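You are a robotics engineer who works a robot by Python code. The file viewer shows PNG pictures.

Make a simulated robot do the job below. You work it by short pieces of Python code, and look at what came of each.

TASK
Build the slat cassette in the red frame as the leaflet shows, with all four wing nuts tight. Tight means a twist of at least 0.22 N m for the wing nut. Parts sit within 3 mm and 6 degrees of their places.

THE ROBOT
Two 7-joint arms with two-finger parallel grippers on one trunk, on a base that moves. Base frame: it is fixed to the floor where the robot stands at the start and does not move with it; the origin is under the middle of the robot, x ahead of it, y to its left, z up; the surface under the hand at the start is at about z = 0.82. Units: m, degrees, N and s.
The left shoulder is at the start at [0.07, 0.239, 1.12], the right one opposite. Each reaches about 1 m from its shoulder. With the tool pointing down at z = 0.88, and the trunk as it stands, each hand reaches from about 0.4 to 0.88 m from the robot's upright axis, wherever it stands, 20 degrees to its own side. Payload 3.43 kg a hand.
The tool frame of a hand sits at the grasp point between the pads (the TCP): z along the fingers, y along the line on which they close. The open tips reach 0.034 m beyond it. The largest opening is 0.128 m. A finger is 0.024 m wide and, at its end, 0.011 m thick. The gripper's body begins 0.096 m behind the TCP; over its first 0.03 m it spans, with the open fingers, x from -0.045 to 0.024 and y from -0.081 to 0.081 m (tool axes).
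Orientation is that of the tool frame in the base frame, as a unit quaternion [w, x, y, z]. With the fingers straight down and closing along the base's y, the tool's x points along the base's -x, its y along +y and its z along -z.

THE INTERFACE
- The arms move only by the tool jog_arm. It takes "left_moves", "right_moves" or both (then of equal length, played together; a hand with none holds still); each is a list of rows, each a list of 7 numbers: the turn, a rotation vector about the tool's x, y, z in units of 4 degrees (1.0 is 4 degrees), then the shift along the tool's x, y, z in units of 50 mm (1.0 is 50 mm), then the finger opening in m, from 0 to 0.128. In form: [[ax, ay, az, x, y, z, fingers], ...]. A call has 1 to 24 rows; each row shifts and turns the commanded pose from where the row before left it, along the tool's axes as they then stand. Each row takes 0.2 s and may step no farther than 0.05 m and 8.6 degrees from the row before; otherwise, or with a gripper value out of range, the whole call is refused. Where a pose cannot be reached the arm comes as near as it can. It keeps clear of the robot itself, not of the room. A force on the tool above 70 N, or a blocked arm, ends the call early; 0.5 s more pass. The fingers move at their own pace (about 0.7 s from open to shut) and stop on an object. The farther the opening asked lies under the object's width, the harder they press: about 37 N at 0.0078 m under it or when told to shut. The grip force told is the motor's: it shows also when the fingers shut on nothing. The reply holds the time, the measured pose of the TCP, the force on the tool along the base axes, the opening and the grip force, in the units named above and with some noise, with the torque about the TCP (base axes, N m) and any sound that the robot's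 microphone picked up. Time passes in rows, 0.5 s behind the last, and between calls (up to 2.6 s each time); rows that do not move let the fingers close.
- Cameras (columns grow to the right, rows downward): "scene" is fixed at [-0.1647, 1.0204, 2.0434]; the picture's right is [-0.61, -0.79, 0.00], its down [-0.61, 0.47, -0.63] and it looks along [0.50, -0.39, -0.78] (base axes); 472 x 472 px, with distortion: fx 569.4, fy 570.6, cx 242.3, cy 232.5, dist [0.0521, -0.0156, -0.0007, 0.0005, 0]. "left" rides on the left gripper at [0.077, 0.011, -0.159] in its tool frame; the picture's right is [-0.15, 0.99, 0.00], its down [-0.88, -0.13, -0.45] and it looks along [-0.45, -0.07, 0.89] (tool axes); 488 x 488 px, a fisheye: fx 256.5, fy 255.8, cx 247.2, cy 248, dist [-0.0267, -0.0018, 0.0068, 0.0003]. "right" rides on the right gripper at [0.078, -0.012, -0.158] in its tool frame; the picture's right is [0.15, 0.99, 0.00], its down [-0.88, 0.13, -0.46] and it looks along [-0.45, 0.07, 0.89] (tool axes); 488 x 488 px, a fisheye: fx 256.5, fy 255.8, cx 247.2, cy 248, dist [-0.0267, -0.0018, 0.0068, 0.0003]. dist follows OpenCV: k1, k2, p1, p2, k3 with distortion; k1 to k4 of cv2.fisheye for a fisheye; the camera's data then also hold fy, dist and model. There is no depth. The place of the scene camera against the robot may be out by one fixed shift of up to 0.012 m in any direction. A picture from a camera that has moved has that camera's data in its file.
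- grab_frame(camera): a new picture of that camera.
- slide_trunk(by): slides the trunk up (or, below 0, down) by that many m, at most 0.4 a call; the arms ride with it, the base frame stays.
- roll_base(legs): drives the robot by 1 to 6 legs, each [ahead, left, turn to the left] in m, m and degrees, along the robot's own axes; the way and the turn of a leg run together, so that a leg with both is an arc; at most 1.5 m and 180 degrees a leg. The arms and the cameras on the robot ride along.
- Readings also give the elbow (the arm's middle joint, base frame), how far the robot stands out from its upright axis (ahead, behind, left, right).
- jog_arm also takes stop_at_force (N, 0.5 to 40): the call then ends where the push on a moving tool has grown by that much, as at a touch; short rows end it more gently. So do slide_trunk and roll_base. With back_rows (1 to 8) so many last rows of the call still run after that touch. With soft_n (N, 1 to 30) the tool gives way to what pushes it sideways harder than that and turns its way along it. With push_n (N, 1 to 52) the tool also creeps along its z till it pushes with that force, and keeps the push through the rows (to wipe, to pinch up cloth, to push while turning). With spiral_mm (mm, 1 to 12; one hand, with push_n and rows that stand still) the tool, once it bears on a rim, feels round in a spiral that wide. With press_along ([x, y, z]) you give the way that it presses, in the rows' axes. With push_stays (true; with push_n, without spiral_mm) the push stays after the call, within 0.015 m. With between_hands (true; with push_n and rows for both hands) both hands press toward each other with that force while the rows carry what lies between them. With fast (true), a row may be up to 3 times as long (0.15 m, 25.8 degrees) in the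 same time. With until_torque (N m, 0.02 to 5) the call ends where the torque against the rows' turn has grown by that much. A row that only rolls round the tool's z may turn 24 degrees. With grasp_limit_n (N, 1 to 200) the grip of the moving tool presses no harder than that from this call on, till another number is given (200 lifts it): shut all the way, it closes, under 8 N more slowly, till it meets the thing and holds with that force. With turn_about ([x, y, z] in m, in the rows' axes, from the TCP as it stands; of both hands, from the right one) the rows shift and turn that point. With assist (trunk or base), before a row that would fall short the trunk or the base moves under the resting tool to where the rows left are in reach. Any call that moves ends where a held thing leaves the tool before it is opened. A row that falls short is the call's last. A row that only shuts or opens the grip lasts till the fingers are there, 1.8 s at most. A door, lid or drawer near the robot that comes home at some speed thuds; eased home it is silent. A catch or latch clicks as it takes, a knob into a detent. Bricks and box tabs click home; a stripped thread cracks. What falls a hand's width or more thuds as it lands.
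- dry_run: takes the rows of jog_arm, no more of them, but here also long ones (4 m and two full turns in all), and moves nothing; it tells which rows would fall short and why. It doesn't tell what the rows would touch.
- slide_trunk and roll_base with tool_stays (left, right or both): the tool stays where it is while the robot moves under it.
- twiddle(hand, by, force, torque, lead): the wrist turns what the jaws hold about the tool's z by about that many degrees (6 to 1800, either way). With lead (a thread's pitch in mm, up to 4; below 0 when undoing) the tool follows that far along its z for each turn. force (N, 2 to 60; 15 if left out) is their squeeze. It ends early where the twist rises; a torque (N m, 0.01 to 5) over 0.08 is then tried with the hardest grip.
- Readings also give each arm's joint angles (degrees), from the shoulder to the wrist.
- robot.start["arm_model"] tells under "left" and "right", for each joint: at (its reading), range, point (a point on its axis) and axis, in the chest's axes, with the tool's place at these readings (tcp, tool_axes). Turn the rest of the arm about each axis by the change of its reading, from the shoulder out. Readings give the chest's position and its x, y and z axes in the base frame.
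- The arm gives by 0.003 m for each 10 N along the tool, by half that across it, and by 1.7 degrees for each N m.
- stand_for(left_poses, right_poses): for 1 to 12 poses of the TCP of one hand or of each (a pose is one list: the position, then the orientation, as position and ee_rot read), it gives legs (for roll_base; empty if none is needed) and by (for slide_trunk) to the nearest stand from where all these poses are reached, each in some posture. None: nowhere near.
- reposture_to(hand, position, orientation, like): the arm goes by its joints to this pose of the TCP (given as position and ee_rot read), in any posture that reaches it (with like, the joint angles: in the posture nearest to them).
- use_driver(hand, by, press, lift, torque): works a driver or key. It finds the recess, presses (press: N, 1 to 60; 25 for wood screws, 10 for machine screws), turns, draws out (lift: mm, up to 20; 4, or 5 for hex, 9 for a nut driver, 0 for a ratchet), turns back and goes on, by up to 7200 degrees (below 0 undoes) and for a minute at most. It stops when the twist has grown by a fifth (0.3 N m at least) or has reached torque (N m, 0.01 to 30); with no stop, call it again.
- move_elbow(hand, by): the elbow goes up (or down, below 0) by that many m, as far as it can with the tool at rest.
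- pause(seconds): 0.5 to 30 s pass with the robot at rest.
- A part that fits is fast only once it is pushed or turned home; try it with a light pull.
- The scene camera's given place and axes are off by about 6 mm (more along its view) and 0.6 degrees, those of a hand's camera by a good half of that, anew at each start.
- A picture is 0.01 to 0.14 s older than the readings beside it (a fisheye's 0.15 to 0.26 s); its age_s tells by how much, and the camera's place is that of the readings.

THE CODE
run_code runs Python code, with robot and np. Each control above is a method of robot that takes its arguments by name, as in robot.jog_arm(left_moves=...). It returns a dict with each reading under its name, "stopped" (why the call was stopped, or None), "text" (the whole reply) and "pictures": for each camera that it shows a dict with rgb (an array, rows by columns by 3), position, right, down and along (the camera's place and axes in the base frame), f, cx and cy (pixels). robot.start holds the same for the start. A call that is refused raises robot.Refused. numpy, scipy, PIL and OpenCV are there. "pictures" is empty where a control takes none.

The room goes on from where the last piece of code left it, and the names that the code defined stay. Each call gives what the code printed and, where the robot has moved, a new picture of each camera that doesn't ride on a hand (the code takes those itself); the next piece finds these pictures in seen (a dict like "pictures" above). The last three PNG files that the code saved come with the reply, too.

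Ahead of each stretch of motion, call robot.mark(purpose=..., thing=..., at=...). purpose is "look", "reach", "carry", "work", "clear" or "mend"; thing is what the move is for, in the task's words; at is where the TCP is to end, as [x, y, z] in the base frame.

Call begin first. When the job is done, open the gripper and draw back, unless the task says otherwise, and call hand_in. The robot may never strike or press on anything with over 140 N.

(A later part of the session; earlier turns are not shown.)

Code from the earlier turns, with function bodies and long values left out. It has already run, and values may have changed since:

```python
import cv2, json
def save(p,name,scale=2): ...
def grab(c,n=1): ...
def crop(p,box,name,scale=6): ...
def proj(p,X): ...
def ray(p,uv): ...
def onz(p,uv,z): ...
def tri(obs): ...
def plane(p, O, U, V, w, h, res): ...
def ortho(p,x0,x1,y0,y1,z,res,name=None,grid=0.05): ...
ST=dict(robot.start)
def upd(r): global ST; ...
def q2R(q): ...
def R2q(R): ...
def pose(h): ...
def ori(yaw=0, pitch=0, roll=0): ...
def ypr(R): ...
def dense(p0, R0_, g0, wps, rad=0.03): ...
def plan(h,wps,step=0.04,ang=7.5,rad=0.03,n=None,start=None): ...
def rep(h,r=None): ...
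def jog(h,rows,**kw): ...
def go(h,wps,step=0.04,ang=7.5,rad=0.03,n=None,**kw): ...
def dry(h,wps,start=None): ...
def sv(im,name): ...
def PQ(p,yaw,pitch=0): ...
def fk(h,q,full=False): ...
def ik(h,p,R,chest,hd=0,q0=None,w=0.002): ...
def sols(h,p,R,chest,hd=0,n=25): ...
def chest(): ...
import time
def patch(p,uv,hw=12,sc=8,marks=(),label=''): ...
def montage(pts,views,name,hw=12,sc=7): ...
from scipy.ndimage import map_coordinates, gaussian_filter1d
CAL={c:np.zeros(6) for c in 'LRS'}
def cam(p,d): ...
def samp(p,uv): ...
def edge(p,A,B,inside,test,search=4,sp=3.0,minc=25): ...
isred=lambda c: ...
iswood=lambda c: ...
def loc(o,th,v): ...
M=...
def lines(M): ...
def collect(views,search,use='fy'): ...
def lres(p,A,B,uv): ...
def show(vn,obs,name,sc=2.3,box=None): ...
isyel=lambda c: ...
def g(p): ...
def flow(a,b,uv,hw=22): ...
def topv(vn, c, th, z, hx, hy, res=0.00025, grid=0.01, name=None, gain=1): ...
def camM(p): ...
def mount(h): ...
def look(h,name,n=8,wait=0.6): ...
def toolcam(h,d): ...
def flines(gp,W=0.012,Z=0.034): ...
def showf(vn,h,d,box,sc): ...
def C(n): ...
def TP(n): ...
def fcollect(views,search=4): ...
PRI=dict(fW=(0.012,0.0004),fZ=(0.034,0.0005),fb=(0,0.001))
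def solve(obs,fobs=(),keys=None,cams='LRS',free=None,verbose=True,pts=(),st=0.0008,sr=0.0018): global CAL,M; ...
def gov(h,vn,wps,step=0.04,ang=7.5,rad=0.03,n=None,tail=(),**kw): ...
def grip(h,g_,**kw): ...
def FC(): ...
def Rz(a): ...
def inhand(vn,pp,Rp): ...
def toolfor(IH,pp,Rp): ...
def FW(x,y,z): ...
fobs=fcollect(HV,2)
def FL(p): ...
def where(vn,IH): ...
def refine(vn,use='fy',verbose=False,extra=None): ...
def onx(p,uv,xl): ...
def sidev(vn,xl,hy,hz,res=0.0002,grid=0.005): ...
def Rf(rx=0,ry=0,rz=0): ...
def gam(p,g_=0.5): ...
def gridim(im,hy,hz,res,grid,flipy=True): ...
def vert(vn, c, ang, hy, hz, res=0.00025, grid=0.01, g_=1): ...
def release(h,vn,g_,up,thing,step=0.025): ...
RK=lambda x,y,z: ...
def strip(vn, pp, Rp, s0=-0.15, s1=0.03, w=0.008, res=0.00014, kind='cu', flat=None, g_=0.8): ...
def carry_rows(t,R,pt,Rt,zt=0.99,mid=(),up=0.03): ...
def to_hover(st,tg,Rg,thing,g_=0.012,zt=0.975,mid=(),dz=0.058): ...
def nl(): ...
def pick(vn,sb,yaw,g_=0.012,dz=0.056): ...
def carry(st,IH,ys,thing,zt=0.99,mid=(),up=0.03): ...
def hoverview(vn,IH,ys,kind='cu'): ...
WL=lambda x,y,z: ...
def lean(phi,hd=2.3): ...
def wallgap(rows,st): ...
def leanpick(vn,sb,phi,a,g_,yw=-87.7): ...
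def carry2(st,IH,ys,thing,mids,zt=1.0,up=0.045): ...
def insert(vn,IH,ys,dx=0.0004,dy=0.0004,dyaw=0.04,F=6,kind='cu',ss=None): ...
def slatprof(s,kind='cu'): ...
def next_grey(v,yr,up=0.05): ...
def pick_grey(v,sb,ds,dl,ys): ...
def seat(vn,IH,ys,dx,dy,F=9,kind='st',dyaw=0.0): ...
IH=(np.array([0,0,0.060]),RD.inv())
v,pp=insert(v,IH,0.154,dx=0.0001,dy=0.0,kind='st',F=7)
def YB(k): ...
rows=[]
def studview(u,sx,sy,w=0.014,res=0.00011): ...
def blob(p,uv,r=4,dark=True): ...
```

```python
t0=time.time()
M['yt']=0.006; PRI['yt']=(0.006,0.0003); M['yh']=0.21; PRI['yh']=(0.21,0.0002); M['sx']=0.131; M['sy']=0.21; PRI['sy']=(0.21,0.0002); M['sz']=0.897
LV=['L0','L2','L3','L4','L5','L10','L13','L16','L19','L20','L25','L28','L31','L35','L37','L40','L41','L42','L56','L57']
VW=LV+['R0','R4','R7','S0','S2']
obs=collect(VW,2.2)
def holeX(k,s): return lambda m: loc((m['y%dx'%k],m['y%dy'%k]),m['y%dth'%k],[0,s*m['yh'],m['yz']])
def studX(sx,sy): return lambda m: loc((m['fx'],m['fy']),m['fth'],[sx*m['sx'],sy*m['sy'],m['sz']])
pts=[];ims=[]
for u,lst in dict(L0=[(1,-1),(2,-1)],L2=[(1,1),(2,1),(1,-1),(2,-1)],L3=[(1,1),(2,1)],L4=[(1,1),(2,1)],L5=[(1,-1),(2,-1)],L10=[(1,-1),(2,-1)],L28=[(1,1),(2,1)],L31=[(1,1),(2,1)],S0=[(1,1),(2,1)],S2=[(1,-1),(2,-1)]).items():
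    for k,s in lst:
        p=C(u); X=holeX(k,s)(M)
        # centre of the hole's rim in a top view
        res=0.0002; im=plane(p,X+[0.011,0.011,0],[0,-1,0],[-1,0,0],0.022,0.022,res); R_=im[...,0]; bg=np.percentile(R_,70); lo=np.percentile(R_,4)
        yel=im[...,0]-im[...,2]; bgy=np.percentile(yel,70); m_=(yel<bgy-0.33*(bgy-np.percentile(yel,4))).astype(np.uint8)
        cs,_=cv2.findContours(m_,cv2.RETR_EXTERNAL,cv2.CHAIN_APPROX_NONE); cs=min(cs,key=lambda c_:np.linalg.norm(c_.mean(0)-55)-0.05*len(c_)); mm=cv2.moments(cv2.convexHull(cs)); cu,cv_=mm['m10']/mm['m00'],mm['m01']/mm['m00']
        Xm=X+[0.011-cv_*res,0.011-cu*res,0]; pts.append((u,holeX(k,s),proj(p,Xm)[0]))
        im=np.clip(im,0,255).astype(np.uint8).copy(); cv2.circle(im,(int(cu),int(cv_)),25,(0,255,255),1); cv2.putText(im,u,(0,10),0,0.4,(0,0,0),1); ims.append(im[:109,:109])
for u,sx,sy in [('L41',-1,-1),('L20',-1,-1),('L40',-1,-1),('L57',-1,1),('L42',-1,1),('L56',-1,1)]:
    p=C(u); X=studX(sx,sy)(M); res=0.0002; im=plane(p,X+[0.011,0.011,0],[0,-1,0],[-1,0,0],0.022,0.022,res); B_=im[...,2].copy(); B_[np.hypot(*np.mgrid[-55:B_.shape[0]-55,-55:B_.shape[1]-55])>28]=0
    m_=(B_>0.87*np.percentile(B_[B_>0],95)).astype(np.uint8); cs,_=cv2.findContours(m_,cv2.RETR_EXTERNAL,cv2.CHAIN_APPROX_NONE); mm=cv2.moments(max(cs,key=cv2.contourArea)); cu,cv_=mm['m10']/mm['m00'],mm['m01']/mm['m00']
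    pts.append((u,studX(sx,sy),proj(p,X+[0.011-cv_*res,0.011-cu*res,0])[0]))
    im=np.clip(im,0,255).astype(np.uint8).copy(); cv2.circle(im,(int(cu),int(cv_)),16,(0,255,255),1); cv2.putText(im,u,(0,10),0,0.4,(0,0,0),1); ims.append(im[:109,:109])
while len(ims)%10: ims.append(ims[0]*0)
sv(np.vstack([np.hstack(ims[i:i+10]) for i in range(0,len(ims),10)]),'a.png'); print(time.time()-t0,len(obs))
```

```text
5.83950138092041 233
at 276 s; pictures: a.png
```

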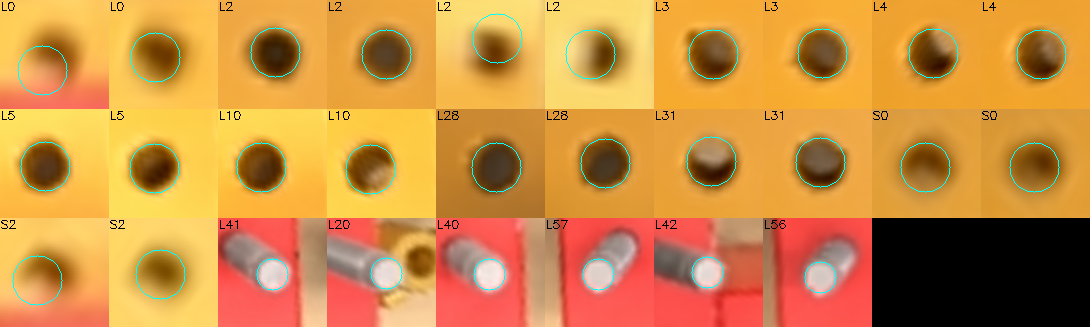

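```python
pts=[q for i,q in enumerate(pts) if i not in (0,4,5,20)]
VW.append('L57'); VW=list(dict.fromkeys(VW))
Mold=dict(M); CALold={k:v_.copy() for k,v_ in CAL.items()}
t0=time.time(); solve(obs,fobs,pts=pts,verbose=2,st=0.001,sr=0.002); print(time.time()-t0)
```

```text
fx=0.5223(0.0003) fy=0.2181(0.0003) fth=2.3436(0.0533) zt=0.8754(0.0007) zr=0.8740(0.0007) Ho=0.2245(0.0002) Hi=0.1950(0.0002) Wo=0.1553(0.0002) Wi=0.1405(0.0001) z0=0.8187(0.0007) y1x=0.6875(0.0004) y1y=0.5947(0.0004) y1th=2.3255(0.0621) y2x=0.7474(0.0004) y2y=0.5971(0.0004) y2th=2.3150(0.0621) yz=0.8475(0.0007) yt=0.0056(0.0004) yw=0.0146(0.0001) yl=0.2246(0.0003) yh=0.2096(0.0002) fW=0.0117(0.0001) fZ=0.0341(0.0005) fb=0.0007(0.0001) sx=0.1314(0.0002) sy=0.2099(0.0002) sz=0.8964(0.0008)
L [-0.18 -2.51  2.02] [-0.115  0.129  0.068] sd [0.17 0.28 0.55] [0.04 0.04 0.05]
R [-0.35  0.8  -1.48] [-0.021  0.256  0.072] sd [0.28 0.36 0.54] [0.08 0.07 0.05]
S [ 7.44  3.55 -0.13] [ 0.426  0.062 -0.357] sd [2.88 2.53 1.66] [0.09 0.1  0.05]
L0 [-0.44 -0.93 -0.96] [-0.054 -0.026  0.017] sd [0.63 0.9  0.64] [0.09 0.07 0.05]
L10 [-0.2  -0.08  0.82] [-0.043 -0.04  -0.05 ] sd [0.42 0.5  0.39] [0.08 0.06 0.06]
L13 [-0.01 -0.65  0.35] [ 0.012 -0.011 -0.026] sd [0.51 0.56 0.42] [0.08 0.07 0.06]
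L16 [ 0.37 -1.04 -0.72] [ 0.119 -0.202 -0.039] sd [0.59 0.62 0.41] [0.09 0.1  0.07]
L19 [-0.43 -0.21 -1.05] [ 0.16  -0.137  0.033] sd [0.54 0.51 0.4 ] [0.09 0.07 0.05]
L2 [0.6  0.06 0.37] [-0.016  0.154 -0.021] sd [0.9  0.75 0.58] [0.08 0.12 0.07]
L20 [ 0.38  0.08 -0.46] [ 0.045 -0.015 -0.013] sd [0.49 0.45 0.37] [0.07 0.06 0.05]
L25 [ 0.16  0.18 -1.26] [-0.07   0.192  0.027] sd [0.46 0.68 0.48] [0.1  0.09 0.06]
L28 [ 0.32 -0.47 -0.12] [ 0.016 -0.092  0.164] sd [0.68 0.72 0.6 ] [0.1  0.12 0.11]
L3 [ 1.38 -0.69 -0.31] [-0.018  0.076 -0.094] sd [0.61 0.8  0.55] [0.09 0.1  0.07]
L31 [-0.5   0.77  0.2 ] [ 0.073  0.004 -0.025] sd [0.65 0.81 0.65] [0.09 0.1  0.08]
L35 [ 0.03 -1.4   0.54] [-0.035  0.032 -0.145] sd [0.65 0.81 0.81] [0.08 0.11 0.11]
L37 [-1.43  0.17 -0.54] [-0.009 -0.01   0.021] sd [0.44 0.5  0.34] [0.07 0.06 0.04]
L4 [-0.05 -0.37 -0.39] [ 0.059  0.042 -0.054] sd [0.48 0.73 0.47] [0.09 0.09 0.06]
L40 [ 0.1   1.57 -0.59] [-0.043 -0.078 -0.018] sd [0.48 0.58 0.4 ] [0.08 0.06 0.05]
L41 [-0.66 -0.21 -1.64] [ 0.013 -0.183 -0.225] sd [0.54 0.54 0.39] [0.09 0.08 0.07]
L42 [ 0.73 -0.01  0.34] [ 0.022 -0.183 -0.025] sd [0.56 0.63 0.37] [0.08 0.08 0.07]
L5 [ 0.72 -1.46  0.98] [ 0.038 -0.023  0.023] sd [0.5  0.56 0.38] [0.08 0.07 0.05]
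L56 [-1.11  0.46 -1.8 ] [0.026 0.013 0.039] sd [0.41 0.61 0.37] [0.09 0.05 0.04]
L57 [-1.44 -0.7   0.77] [ 0.024 -0.114  0.048] sd [0.39 0.63 0.35] [0.09 0.06 0.05]
R0 [ 1.38 -1.02 -0.15] [-0.067 -0.096  0.044] sd [0.88 0.78 0.56] [0.1  0.1  0.06]
R4 [-1.11 -0.69  0.47] [ 0.031  0.004 -0.009] sd [0.65 0.76 0.65] [0.09 0.08 0.07]
R7 [-0.57 -0.    1.09] [-0.031 -0.004  0.024] sd [0.62 0.67 0.71] [0.09 0.08 0.07]
L0 eo-1:0.33 ei-1b:0.01 ei-1:-0.18 ro-1b:-0.06 ri-1:0.22 y2s-1b:-0.23 eo1b:-0.39 eo1:0.47 ei1:-0.23 ro1:-0.04 ri1b:-0.09 y1s1:-0.05 y2s1:-0.02 far-1:-0.04 far1:-0.04 [[-0.1, 0.2]]
L10 ri-1b:0.02 y1e-1b:-0.10 y2e-1b:0.01 eo1:-0.71 ei1b:-0.10 ei1:0.52 ro1:0.06 ri1b:-0.06 y1s1:0.07 y2s1:0.05 [[0.7, -0.1], [0.7, 0.1]]
L13 ro-1:0.08 ri-1b:-0.11 y2e-1b:0.04 eo1:0.02 ei1b:-0.19 ei1:0.21 ro1:-0.02 ri1b:0.06 []
L16 ro-1:0.15 ri-1b:-0.19 ei1b:-0.21 ei1:0.17 ro1:0.07 ri1b:-0.04 []
L19 eo-1:0.09 ei-1b:0.02 ei-1:-0.15 ro-1:0.06 ri-1b:-0.02 eo1:-0.50 ei1b:-0.02 ei1:0.31 ri1b:-0.03 y2s1:0.02 []
L2 y1s-1:0.04 y2s-1:-0.01 eo1b:-0.01 eo1:0.28 ei1:-0.34 y1s1b:-0.36 y1e1:0.07 y2s1b:0.17 y2e1:0.01 tip-1:-0.10 far-1:-0.00 far1:0.18 [[-0.3, 0.2], [-0.1, -0.1]]
L20 eo-1:0.04 ei-1b:0.08 ei-1:-0.24 ro-1:-0.01 ri-1b:-0.05 ei1b:-0.09 ei1:0.19 ri1b:0.04 y2s1:0.19 [[0.4, -0.2]]
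L25 ei-1b:0.05 ei-1:-0.12 ri-1b:-0.40 y1e-1b:-0.01 ei1b:0.10 ro1b:0.10 ri1:0.01 []
L28 y1s-1b:0.28 y1s1:-0.22 y1e1:-0.03 y2s1:0.03 y2e1:-0.05 [[0.6, -0.3], [0.1, -0.2]]
L3 y1s-1:-0.03 y2s-1:-0.09 eo1b:-0.38 eo1:0.31 y1e1:0.00 y2e1:0.02 tip-1:0.02 far-1:0.05 end1:-0.13 [[-0.2, -0.0], [-0.2, 0.0]]
L31 y1s-1:0.00 y2s-1:-0.08 eo1:0.05 y1e1:0.19 y2e1:0.02 [[-0.3, 0.3], [-0.2, 0.3]]
L35 y1s-1:0.05 y2s-1:-0.02 eo1b:-0.56 eo1:0.49 ri1:-0.23 []
L37 eo-1:0.32 ei-1b:-0.03 ei-1:-0.24 ro-1:0.11 ri-1b:-0.01 eo1:-0.22 ei1b:0.14 ei1:0.20 ri1b:-0.03 y2s1:0.00 []
L4 y1s-1:-0.00 y2s-1:-0.06 eo1b:-0.46 eo1:0.34 y1e1:0.04 y2e1:-0.07 tip-1:-1.02 far-1:0.12 end-1:0.04 [[-0.3, -0.2], [-0.1, -0.2]]
L40 eo-1:-0.08 ei-1b:-0.52 ei-1:0.65 ro-1:-0.01 ri-1b:-0.02 ei1b:-0.22 ei1:0.08 ro1:-0.28 ri1b:0.09 y2s1:-0.10 [[-0.4, 0.0]]
L41 eo-1:-0.15 ei-1b:-0.30 ei-1:1.02 ro-1:0.01 ri-1b:-0.06 ro1:-0.06 ri1b:0.04 y2s1:-0.28 [[-0.2, -0.1]]
L42 ro-1:-0.03 ri-1b:0.08 eo1b:-0.24 eo1:0.57 ei1:-0.38 ri1b:-0.01 [[-0.1, 0.1]]
L5 ro-1:-0.03 ri-1b:-0.02 y1e-1b:-0.13 y2e-1b:0.09 eo1:0.06 ei1b:-0.21 ei1:0.30 ro1:0.11 ri1b:-0.11 y1s1:0.06 y2s1:0.19 far-1:-0.00 [[0.5, -0.1], [0.7, 0.1]]
L56 eo-1:0.34 ei-1:-0.29 ro-1:0.12 ri-1b:-0.02 eo1:-0.03 ei1b:0.48 ei1:-0.02 y1s1:-0.02 y2s1:0.04 [[0.4, 0.2]]
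L57 ei-1:-0.09 ro-1:0.01 ri-1b:0.02 eo1:-0.28 ei1b:0.29 ei1:0.24 y2s1:0.03 [[-0.1, 0.1]]
R0 eo-1:0.05 ei-1b:-0.25 ei-1:0.38 ro-1b:0.03 ri-1:0.13 eo1:-0.22 ei1b:-0.22 ei1:0.28 ro1:0.03 ri1b:-0.11 y1s1:-0.03 y2s1:-0.07 tip-1:-0.10 far-1:-0.04 tip1:-0.02 far1:0.08 []
R4 eo-1b:0.24 eo-1:-0.43 ei-1:0.17 ro-1:0.01 ri-1b:0.07 ei1b:-0.12 ei1:0.17 ro1:0.04 ri1b:-0.06 y1s1:-0.00 y2s1:0.10 tip-1:0.51 far-1:-0.04 tip1:-0.03 far1:-0.05 []
R7 eo-1b:0.23 eo-1:-0.40 ei-1:0.14 ro-1:-0.06 ri-1b:0.05 ei1b:-0.13 ei1:0.18 ro1:0.02 ri1b:-0.04 y1s1:0.08 y2s1:-0.02 []
S0 eo-1:-0.07 ei-1b:0.06 ei-1:-0.09 ro-1b:-0.55 ri-1:0.26 eo1b:-0.07 eo1:0.28 ei1:-0.19 ro1:-0.31 ri1b:0.14 y1s1:0.05 y2s1:0.01 [[-0.1, -0.1], [-0.1, -0.2]]
S2 eo-1:-0.07 ei-1b:0.07 ei-1:-0.12 ro-1b:-1.31 ri-1:0.44 eo1b:-0.08 eo1:0.29 ei1:-0.15 ro1:0.08 ri1b:0.15 y1s1:0.05 y2s1:0.03 [[-0.2, 0.0]]
46.27053761482239
at 276 s; pictures: none, as the robot has not moved
```

```python
refine(v); st=release('left',v,0.010,0.05,'slat')
c,a=YB(1); tg=np.array([c[0],c[1],0.958])
robot.mark(purpose='reach',thing='yellow clamp bar',at=[round(c[0],4),round(c[1],4),0.875])
rows=plan('left',[(st[0]+[0.01,0.015,0.02],ori(-3)),(tg+[-0.02,-0.025,0.015],ori(-80),0.042),(tg,ori(a-90),0.042)],step=0.045,rad=0.03,start=st)
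d=robot.dry_run(left_moves=rows)['text']; print(len(rows),d)
jog('left',rows)
v=nl(); look('left',v,wait=0.8); refine(v); t,R=TP(v); print(t,ypr(R),t-globals()[v]['tcp']); save(globals()[v],'b.png',1.6)
topv(v,c,a,M['yz'],(-0.022,0.022),(-0.03,0.235),0.0002,0.005,name='a.png')
look('right','R12',wait=0); save(R12,'c.png',2)
```

```text
left t 278.5 p [0.5184 0.3734 0.9551] ypr [2.52 0.   0.11] F [-0.2, 1.1, -0.5] T [0.01, -0.02, -0.01] gap 0.0095 gf 0.0 | stop: None
    ["left joints allow a turn about the tool's z of: [250.0, -110.0]"]
13 every row is in reach
left t 281.8 p [0.6879 0.5975 0.9571] ypr [-87.57  -0.17  -0.16] F [-0.1, 0.0, -0.1] T [0.02, 0.02, 0.0] gap 0.042 gf 0.1 | stop: None
    ["left joints allow a turn about the tool's z of: [120.0, -230.0]"]
L58 tcp [0.6878 0.5975 0.9574] ypr [-87.47  -0.11  -0.13] F [-0.4, 0.8, 0.6] T [-0.03, 0.0, -0.01] gap 0.042
[0.688842   0.59715341 0.95725539] [-87.53  -0.02  -0.13] [ 0.001042   -0.00034659 -0.00014461]
R12 tcp [ 0.4786 -0.1711  1.0194] ypr [10.09  0.07  0.03] F [-0.6, -0.3, 0.3] T [0.01, -0.05, 0.04] gap 0.128
at 283 s; pictures: scene, b.png, a.png, c.png
```

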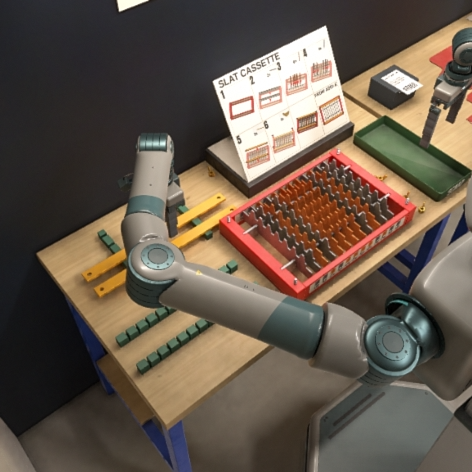

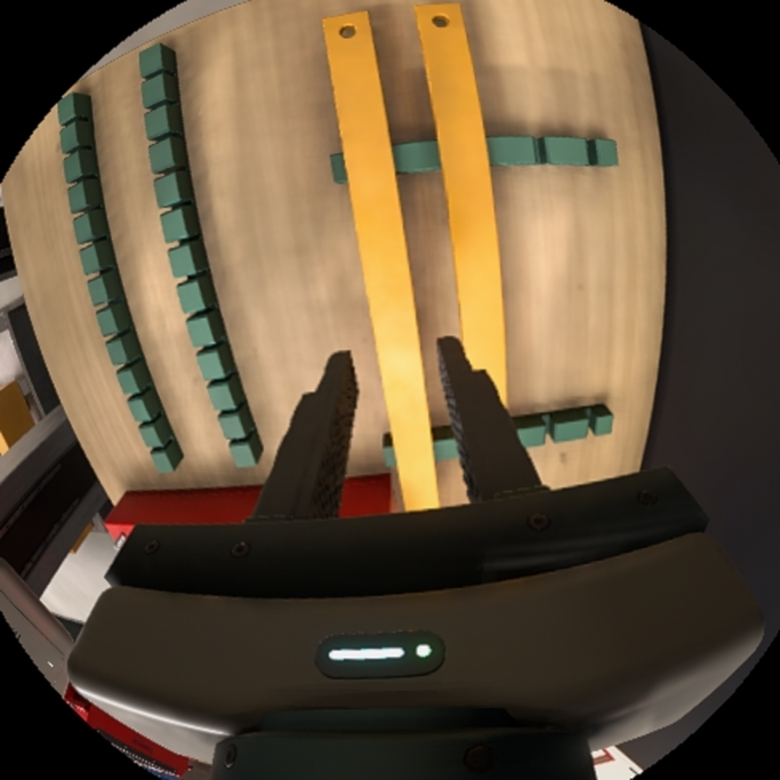

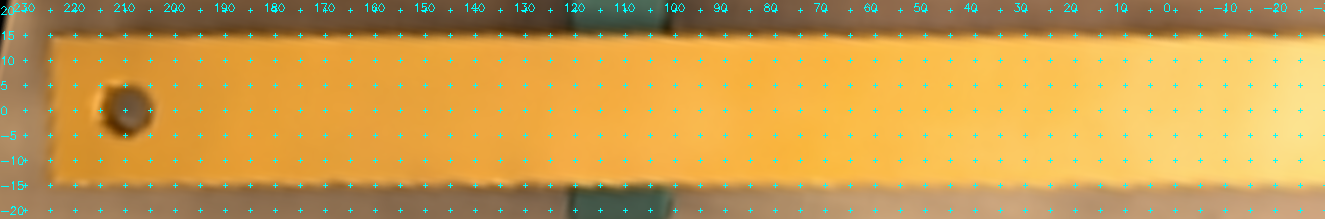

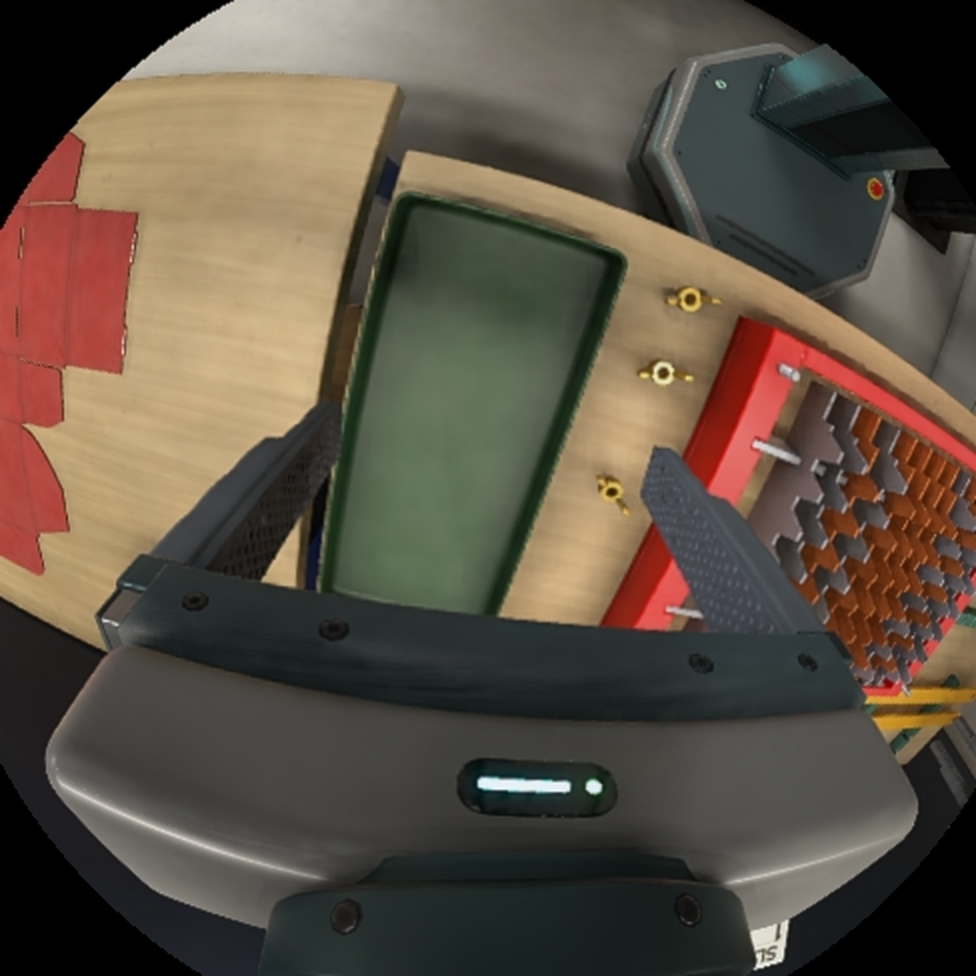

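```python
vh=v
tg=np.array([c[0],c[1],M['yz']-0.006-0.0012+0.034])
gov('left',v,[(tg+[0,0,0.05],ori(a-90),0.042),(tg,None,0.042)],step=0.02,rad=0.01,tail=[0.042,0.042,0.0])
v=nl(); look('left',v,wait=0.6); refine(v); t,R=TP(v); print(t,ypr(R),t-globals()[v]['tcp'],'target',tg)
sv(np.vstack([topv(u,c,a,0.8412,(-0.03,0.1),(-0.03,0.15),0.00025,0.005)[:480] for u in(vh,v)]),'a.png'); save(globals()[v],'b.png',1.6)
```

```text
left t 284.8 p [0.6865 0.5959 0.8748] ypr [-87.57  -0.08  -0.08] F [-0.4, -0.5, -0.4] T [-0.08, -0.09, 0.01] gap 0.0293 gf 36.9 | stop: None
    ["left joints allow a turn about the tool's z of: [120.0, -220.0]"]
L59 tcp [0.6865 0.5959 0.8748] ypr [-87.45  -0.11  -0.1 ] F [-1.4, 0.1, 0.9] T [-0.02, -0.07, 0.02] gap 0.0299
[0.68792189 0.59441717 0.87364367] [-87.54  -0.01  -0.14] [ 0.00142189 -0.00148283 -0.00115633] target [0.68746856 0.59466322 0.87427676]
at 285 s; pictures: scene, a.png, b.png
```

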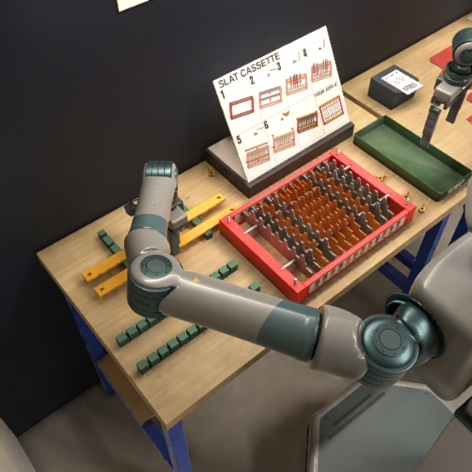

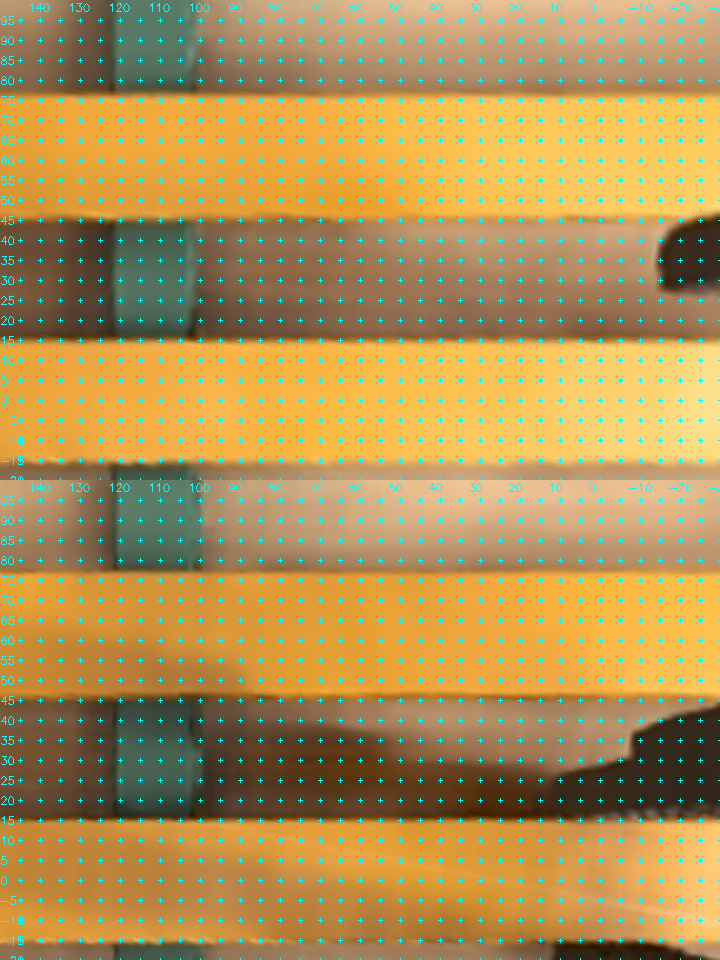

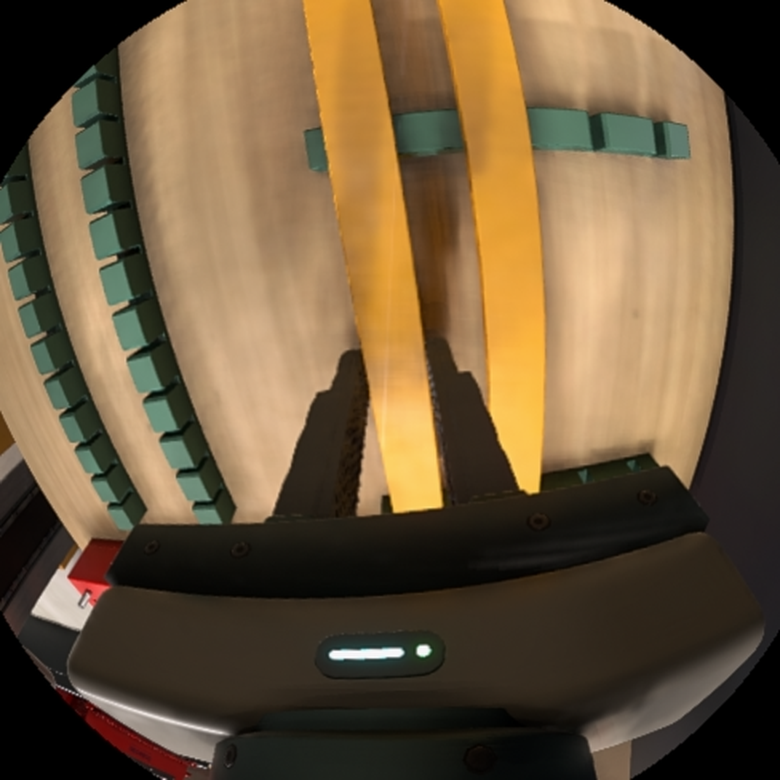

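```python
IH=inhand(v,np.array([c[0],c[1]-0.0006,M['yz']]),Rz(a)); print(IH[0])
def carry_bar(t,R,IH,sx):
    pt,Rt=toolfor(IH,FW(sx*M['sx'],0,0.9095),Rf())
    robot.mark(purpose='carry',thing='yellow clamp bar',at=[round(float(u),4) for u in pt-[0,0,0.028]])
    a_=t.copy(); a_[2]=0.972; b=pt.copy(); b[2]=0.968
    rows=plan('left',[(t+[0,0,0.024],R)],step=0.012,start=(t,R))+plan('left',[(a_,R),(b,Rt),(pt,Rt)],step=0.035,rad=0.035,start=(t+[0,0,0.024],R))
    d=robot.dry_run(left_moves=rows[:24])['text']; print(len(rows),d)
    if 'every row' in d: jog('left',rows)
carry_bar(t,R,IH,1)
v=nl(); look('left',v,wait=1.0); refine(v,use='f',verbose=1); pp,Rp=where(v,IH); print(ST['left_mean force']); save(globals()[v],'b.png',1.8)
Sx=grab('scene',12)
a1=topv(v,FC(),M['fth'],pp[2],(0.108,0.155),(-0.03,0.2),0.00018,0.005); a2=topv(v,FC(),M['fth'],0.873,(0.06,0.09),(-0.03,0.2),0.00018,0.007); sv(np.vstack([a1,a2]),'a.png')
sv(np.hstack([topv('Sx',FC(),M['fth'],pp[2],(0.105,0.16),(s*0.21-0.03,s*0.21+0.03),0.00012,0.005)[:450,:490] for s in(1,-1)]),'c.png')
```

```text
[-0.00033855 -0.00040355  0.02616793]
18 every row is in reach
left t 289.6 p [0.6519 0.2253 0.9378] ypr [-87.73   0.17   0.16] F [-0.6, -0.2, -8.8] T [-0.01, 0.0, -0.01] gap 0.0299 gf 37.2 | stop: None
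    ["left joints allow a turn about the tool's z of: [150.0, -210.0]"]
L60 tcp [0.652  0.2252 0.9377] ypr [-87.62   0.08   0.08] F [-0.3, 0.4, -8.5] T [-0.02, 0.0, -0.02] gap 0.0299

L60 [ 0.62 -0.99  0.03] [ 0.023 -0.031  0.018] sd [0.38 0.69 0.43] [0.1  0.08 0.09]
L60 tool [0.6525 0.2244 0.9369] [-87.64   0.11   0.07] vs reading [ 0.5 -0.8 -0.8] | part in frame (mm) [130.    0.6 910.7] rot xyz [-0.12 -0.21 -0.13]
[-0.03, 0.02, -8.3]
at 291 s; pictures: scene, b.png, a.png, c.png
```

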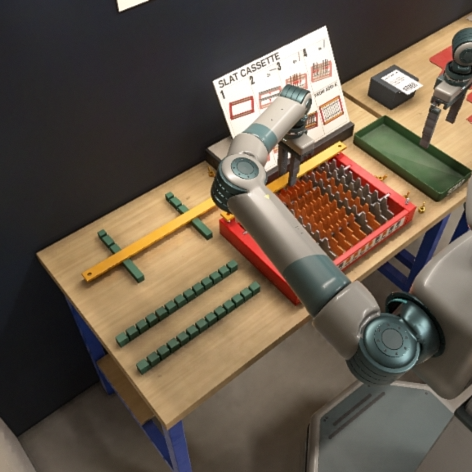

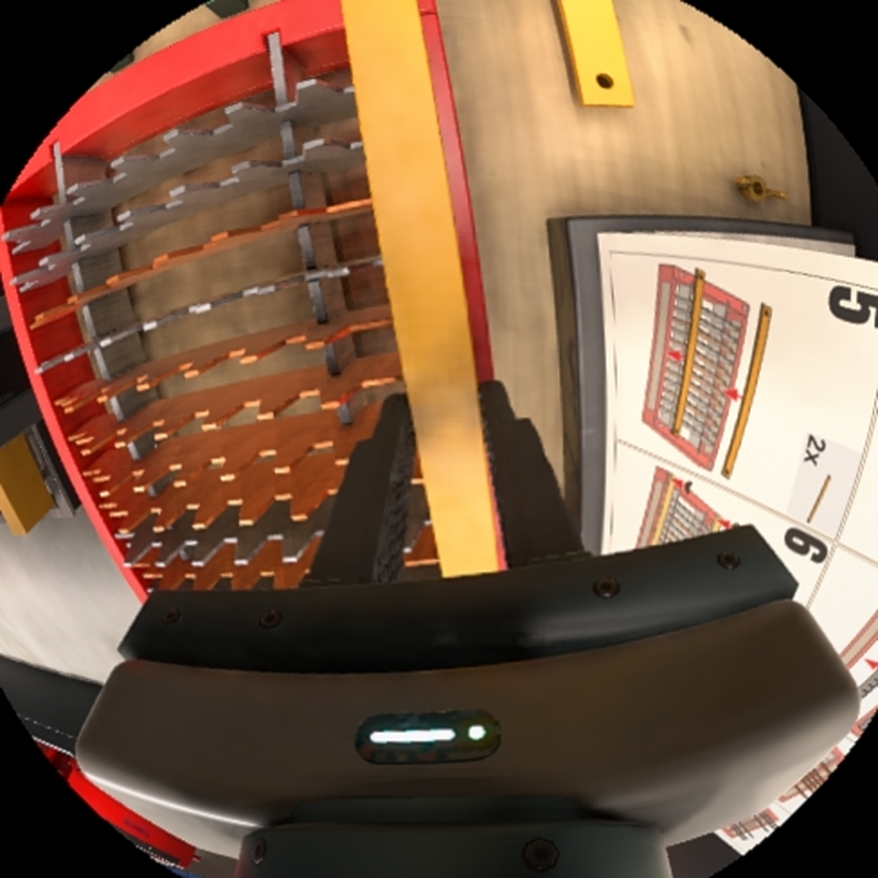

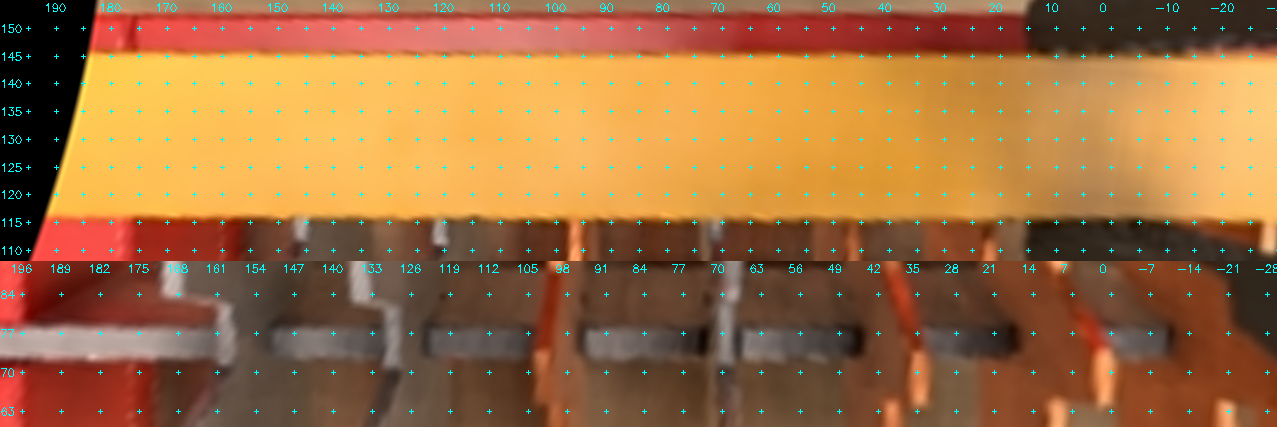

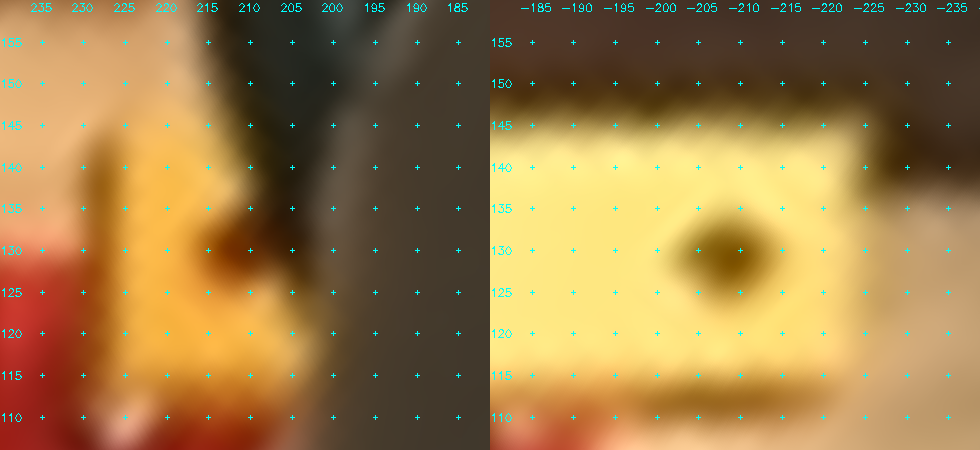

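```python
t,R=TP(v)
p1,R1_=toolfor(IH,FW(0.1313,0.0,0.9075),Rf()); p2=p1-[0,0,0.0095]
r=jog('left',plan('left',[(p1,R1_)],step=0.002,start=(t,R))+[[0]*7]+plan('left',[(p2,R1_)],step=0.002,start=(p1,R1_)),stop_at_force=2.5)
v=nl(); look('left',v,wait=0.6); refine(v,use='f'); pp,Rp=where(v,IH); print(ST['left_mean force'])
Sx=grab('scene',12)
topv(v,FC(),M['fth'],pp[2],(0.108,0.155),(-0.03,0.2),0.00018,0.005,name='a.png')
sv(np.hstack([topv('Sx',FC(),M['fth'],pp[2],(0.105,0.16),(s*0.21-0.03,s*0.21+0.03),0.00012,0.005)[:450,:490] for s in(1,-1)]),'c.png')
```

```text
left t 292.8 p [0.6537 0.224  0.9229] ypr [-87.57  -0.24  -0.08] F [-0.1, -0.9, -8.6] T [-0.01, 0.0, -0.01] gap 0.0299 gf 37.1 | stop: None
    ["left joints allow a turn about the tool's z of: [150.0, -210.0]"]
L61 tcp [0.6537 0.2239 0.9228] ypr [-87.65  -0.26  -0.21] F [0.0, 0.1, -8.6] T [-0.04, -0.01, 0.03] gap 0.0299
L61 tool [0.6545 0.2241 0.9218] [-87.49  -0.21  -0.21] vs reading [ 0.8  0.2 -1. ] | part in frame (mm) [131.8   0.3 895.7] rot xyz [0.2  0.07 0.02]
[0.26, -0.31, -8.26]
at 293 s; pictures: scene, a.png, c.png
```

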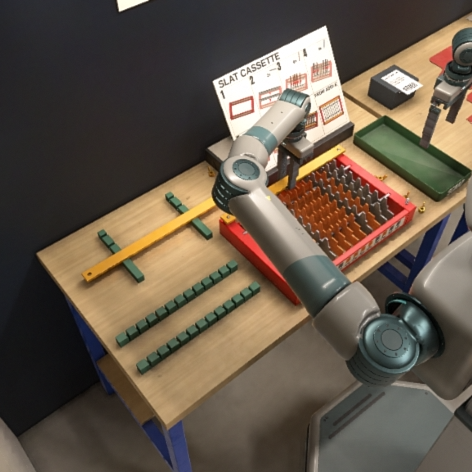

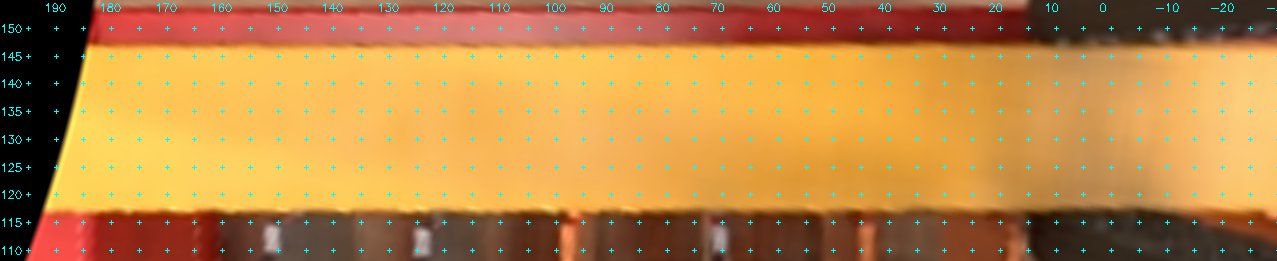

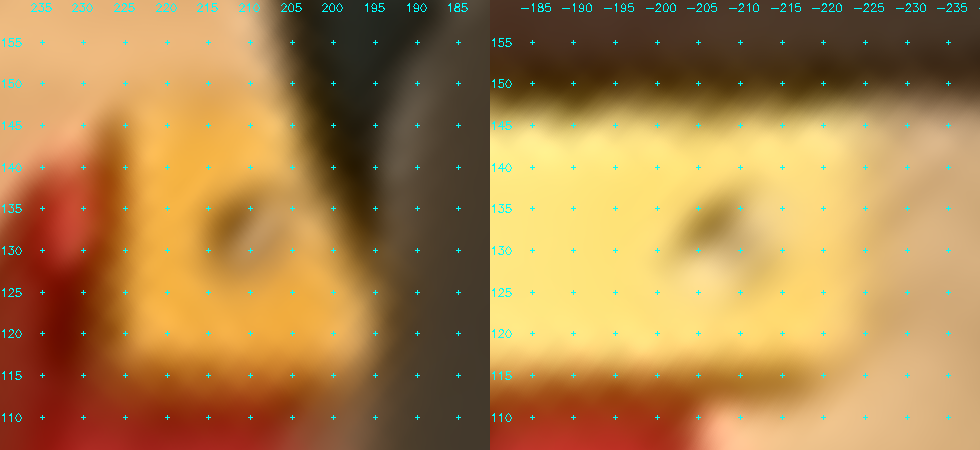

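```python
t,R=TP(v)
p2,R1_=toolfor(IH,FW(0.1314,0.0,0.8805),Rf(0.1,0,0))
r=jog('left',plan('left',[(p2,R1_)],step=0.0025,start=(t,R)),stop_at_force=7)
v=nl(); look('left',v,wait=0.6); refine(v,use='f'); pp,Rp=where(v,IH); print(ST['left_mean force'])
Sx=grab('scene',12); crop(Sx,(210,130,370,240),'c.png',7); crop(globals()[v],(170,150,330,330),'a.png',5)
```

```text
left t 295.1 p [0.6525 0.2245 0.9112] ypr [-87.57   0.     0.16] F [0.7, 0.2, -2.4] T [-0.05, -0.12, -0.03] gap 0.0299 gf 37.6 | stop: None
    ["left joints allow a turn about the tool's z of: [150.0, -200.0]"]
L62 tcp [0.6525 0.2245 0.9112] ypr [-87.65  -0.07   0.06] F [0.5, 0.6, -1.0] T [-0.07, -0.1, -0.03] gap 0.0299
L62 tool [0.6535 0.2236 0.9106] [-87.57  -0.03   0.13] vs reading [ 1.  -0.9 -0.6] | part in frame (mm) [131.   -0.2 884.5] rot xyz [ 0.02 -0.27 -0.05]
[0.63, 0.02, -0.98]
at 296 s; pictures: scene, c.png, a.png
```

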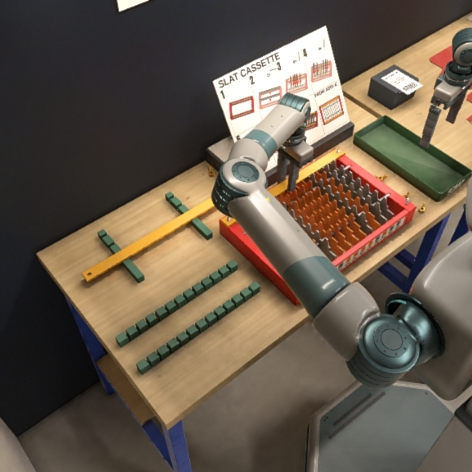

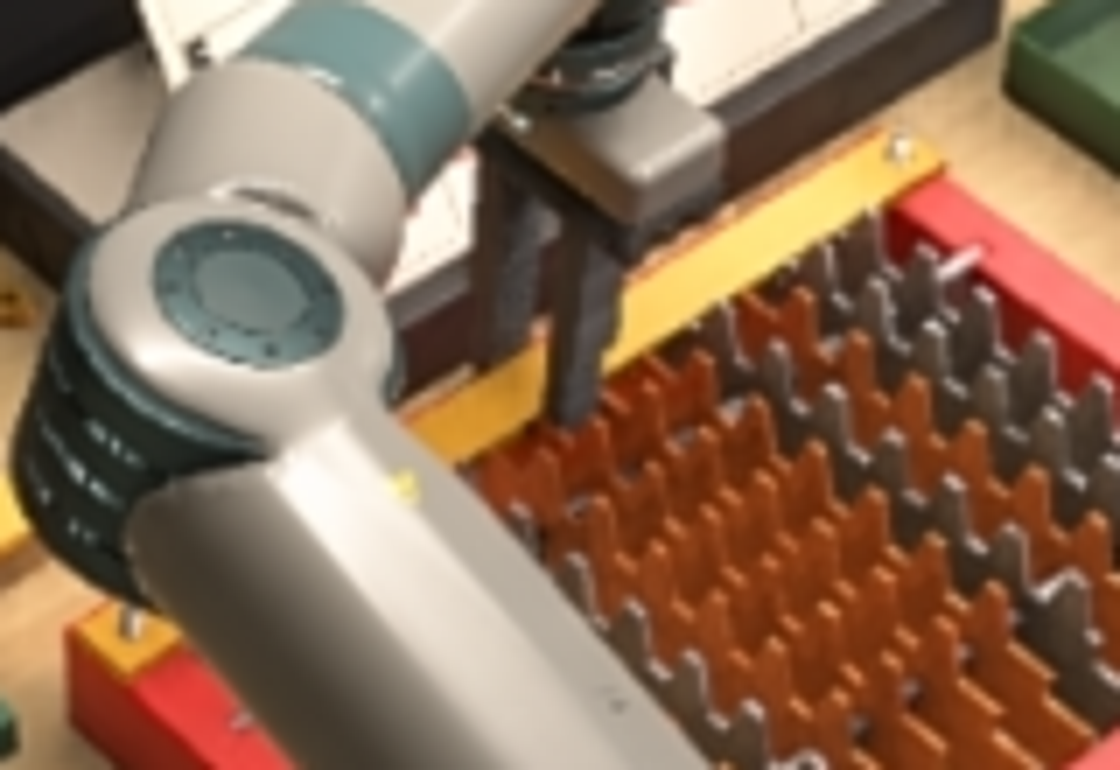

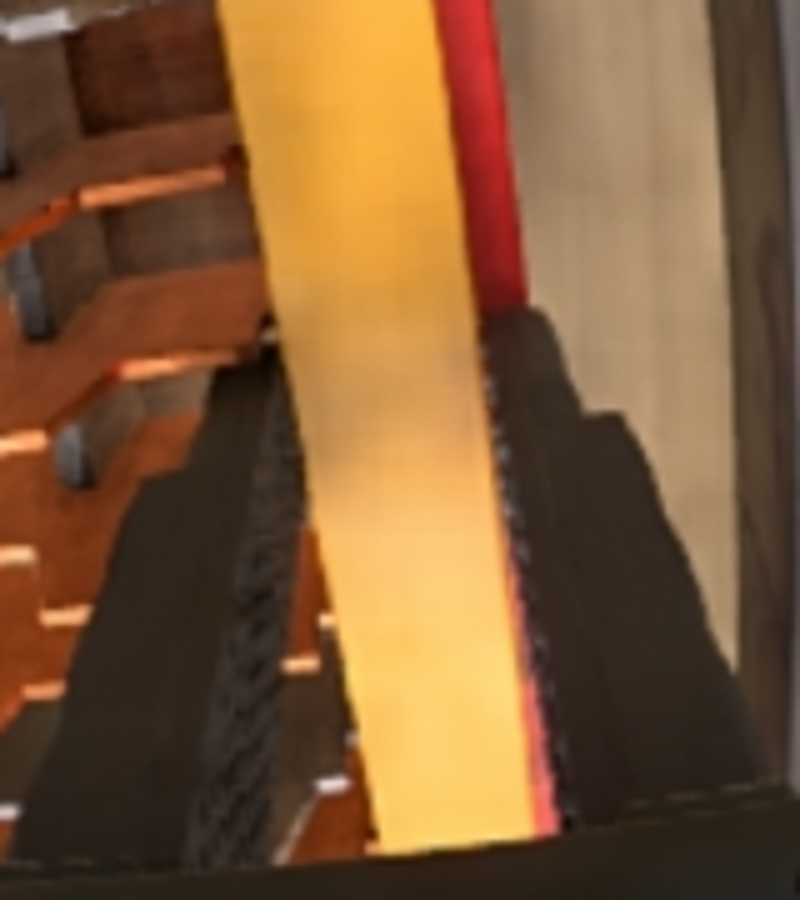

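```python
st=release('left',v,0.037,0.04,'yellow clamp bar',step=0.02)
c,a=YB(2); tg=np.array([c[0],c[1],0.958])
robot.mark(purpose='reach',thing='second yellow clamp bar',at=[round(c[0],4),round(c[1],4),0.875])
rows=plan('left',[(st[0]+[0.003,0.03,0.018],None,0.042),(tg,ori(a-90),0.042)],step=0.045,rad=0.03,start=st)
jog('left',rows)
v=nl(); look('left',v,wait=0.8)
# only the second bar is still in the rack
_lines=lines
def lines(M,_l=_lines): return {k:x for k,x in _l(M).items() if not k.startswith('y1')}
refine(v,verbose=1); t,R=TP(v); print(t,ypr(R),t-globals()[v]['tcp']); save(globals()[v],'b.png',1.6)
topv(v,c,a,M['yz'],(-0.022,0.022),(-0.03,0.235),0.0002,0.005,name='a.png')
```

```text
left t 298.1 p [0.6528 0.223  0.9491] ypr [-87.57  -0.16   0.  ] F [0.4, 0.5, 1.0] T [-0.02, 0.01, 0.0] gap 0.0365 gf 0.1 | stop: None
    ["left joints allow a turn about the tool's z of: [150.0, -210.0]"]
left t 300.8 p [0.7466 0.5989 0.9551] ypr [-87.57   0.08  -0.08] F [-0.2, 0.1, 0.0] T [-0.01, 0.01, -0.01] gap 0.0417 gf 0.0 | stop: None
    ["left joints allow a turn about the tool's z of: [110.0, -240.0]"]
L63 tcp [0.7478 0.598  0.9558] ypr [-87.57   0.03   0.02] F [0.4, 0.7, -0.6] T [0.0, -0.02, 0.0] gap 0.0417

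L63 [-0.52 -1.04 -0.84] [ 0.061 -0.07   0.039] sd [0.54 0.93 0.42] [0.12 0.11 0.07]
[0.74792953 0.59822076 0.95509477] [-87.63   0.02  -0.01] [ 0.00012953  0.00022076 -0.00070523]
at 302 s; pictures: scene, b.png, a.png
```

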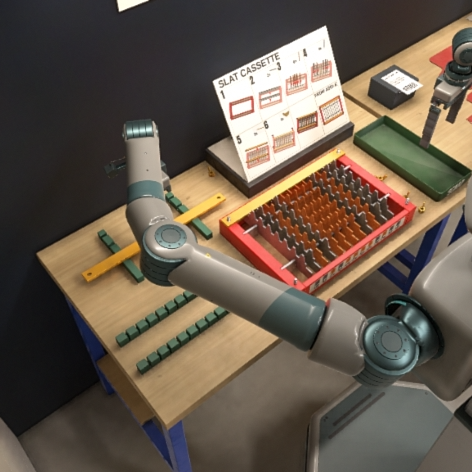

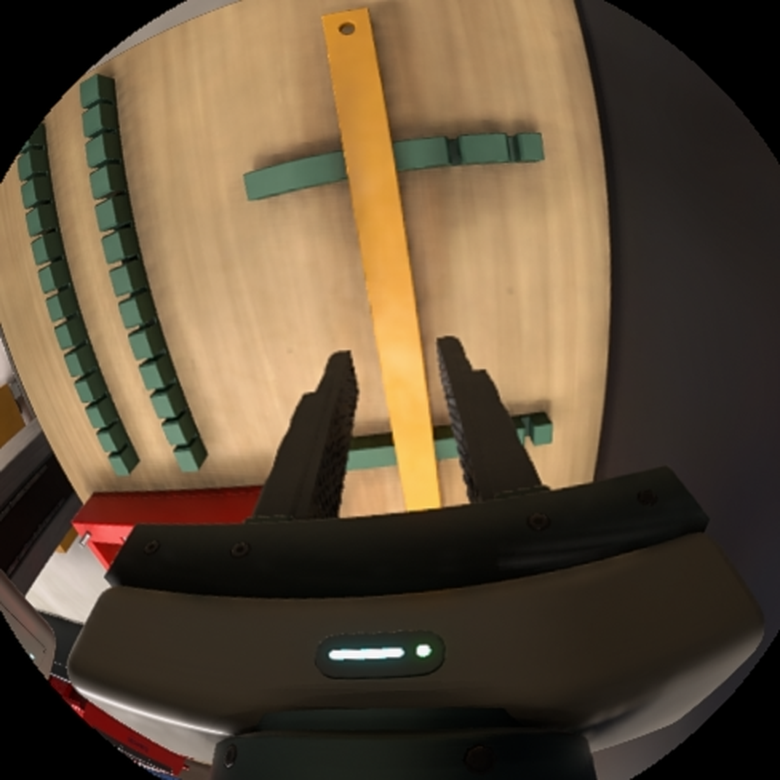

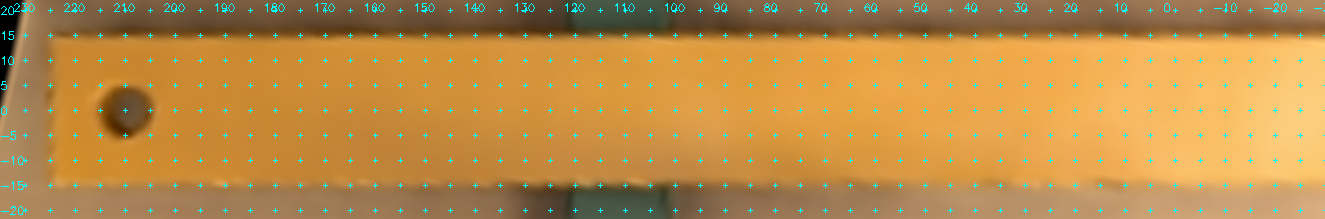

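```python
vh=v
tg=np.array([c[0],c[1],M['yz']-0.0074+0.034])
gov('left',v,[(tg+[0,0,0.05],ori(a-90),0.042),(tg,None,0.042)],step=0.02,rad=0.01,tail=[0.042,0.042,0.0])
v=nl(); look('left',v,wait=0.6); refine(v); t,R=TP(v); print(t,ypr(R),t-globals()[v]['tcp'],'target',tg)
sv(np.hstack([topv(u,c,a,0.8395,(-0.09,0.12),(0.085,0.14),0.00022,0.005)[:950,:248] for u in(vh,v)]),'a.png')
def rackedge(u):
    out=[]
    for x0,x1 in((-0.07,-0.025),(0.02,0.045),(0.06,0.085)):
        A,B=loc(c,a,[x0,0.1215,0.8395]),loc(c,a,[x1,0.1215,0.8395]); p=C(u)
        uv=edge(p,A,B,loc((0,0),a,[0,-1,0]),lambda ci,co: ci[1]>ci[0],3,minc=15); out.append(np.median(loc((0,0),-a,onz(p,uv,0.8395)-[c[0],c[1],0])[:,1]))
    return np.round(np.array(out)*1e3,2)
print(rackedge(vh),rackedge(v))
```

```text
left t 303.5 p [0.7453 0.5961 0.8741] ypr [-87.57  -0.     0.  ] F [0.7, -1.3, -0.4] T [-0.05, 0.03, 0.03] gap 0.0296 gf 36.6 | stop: None
    ["left joints allow a turn about the tool's z of: [110.0, -230.0]"]
L64 tcp [0.7452 0.5962 0.8741] ypr [-87.58  -0.16  -0.15] F [2.1, -3.0, 0.0] T [-0.05, 0.05, -0.07] gap 0.0298
[0.74778945 0.59585318 0.87354366] [-87.69  -0.07  -0.15] [ 0.00258945 -0.00034682 -0.00055634] target [0.74739027 0.59708859 0.87407676]
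[121.83 121.59 121.68] [121.42 121.31 121.29]
at 304 s; pictures: scene, a.png
```

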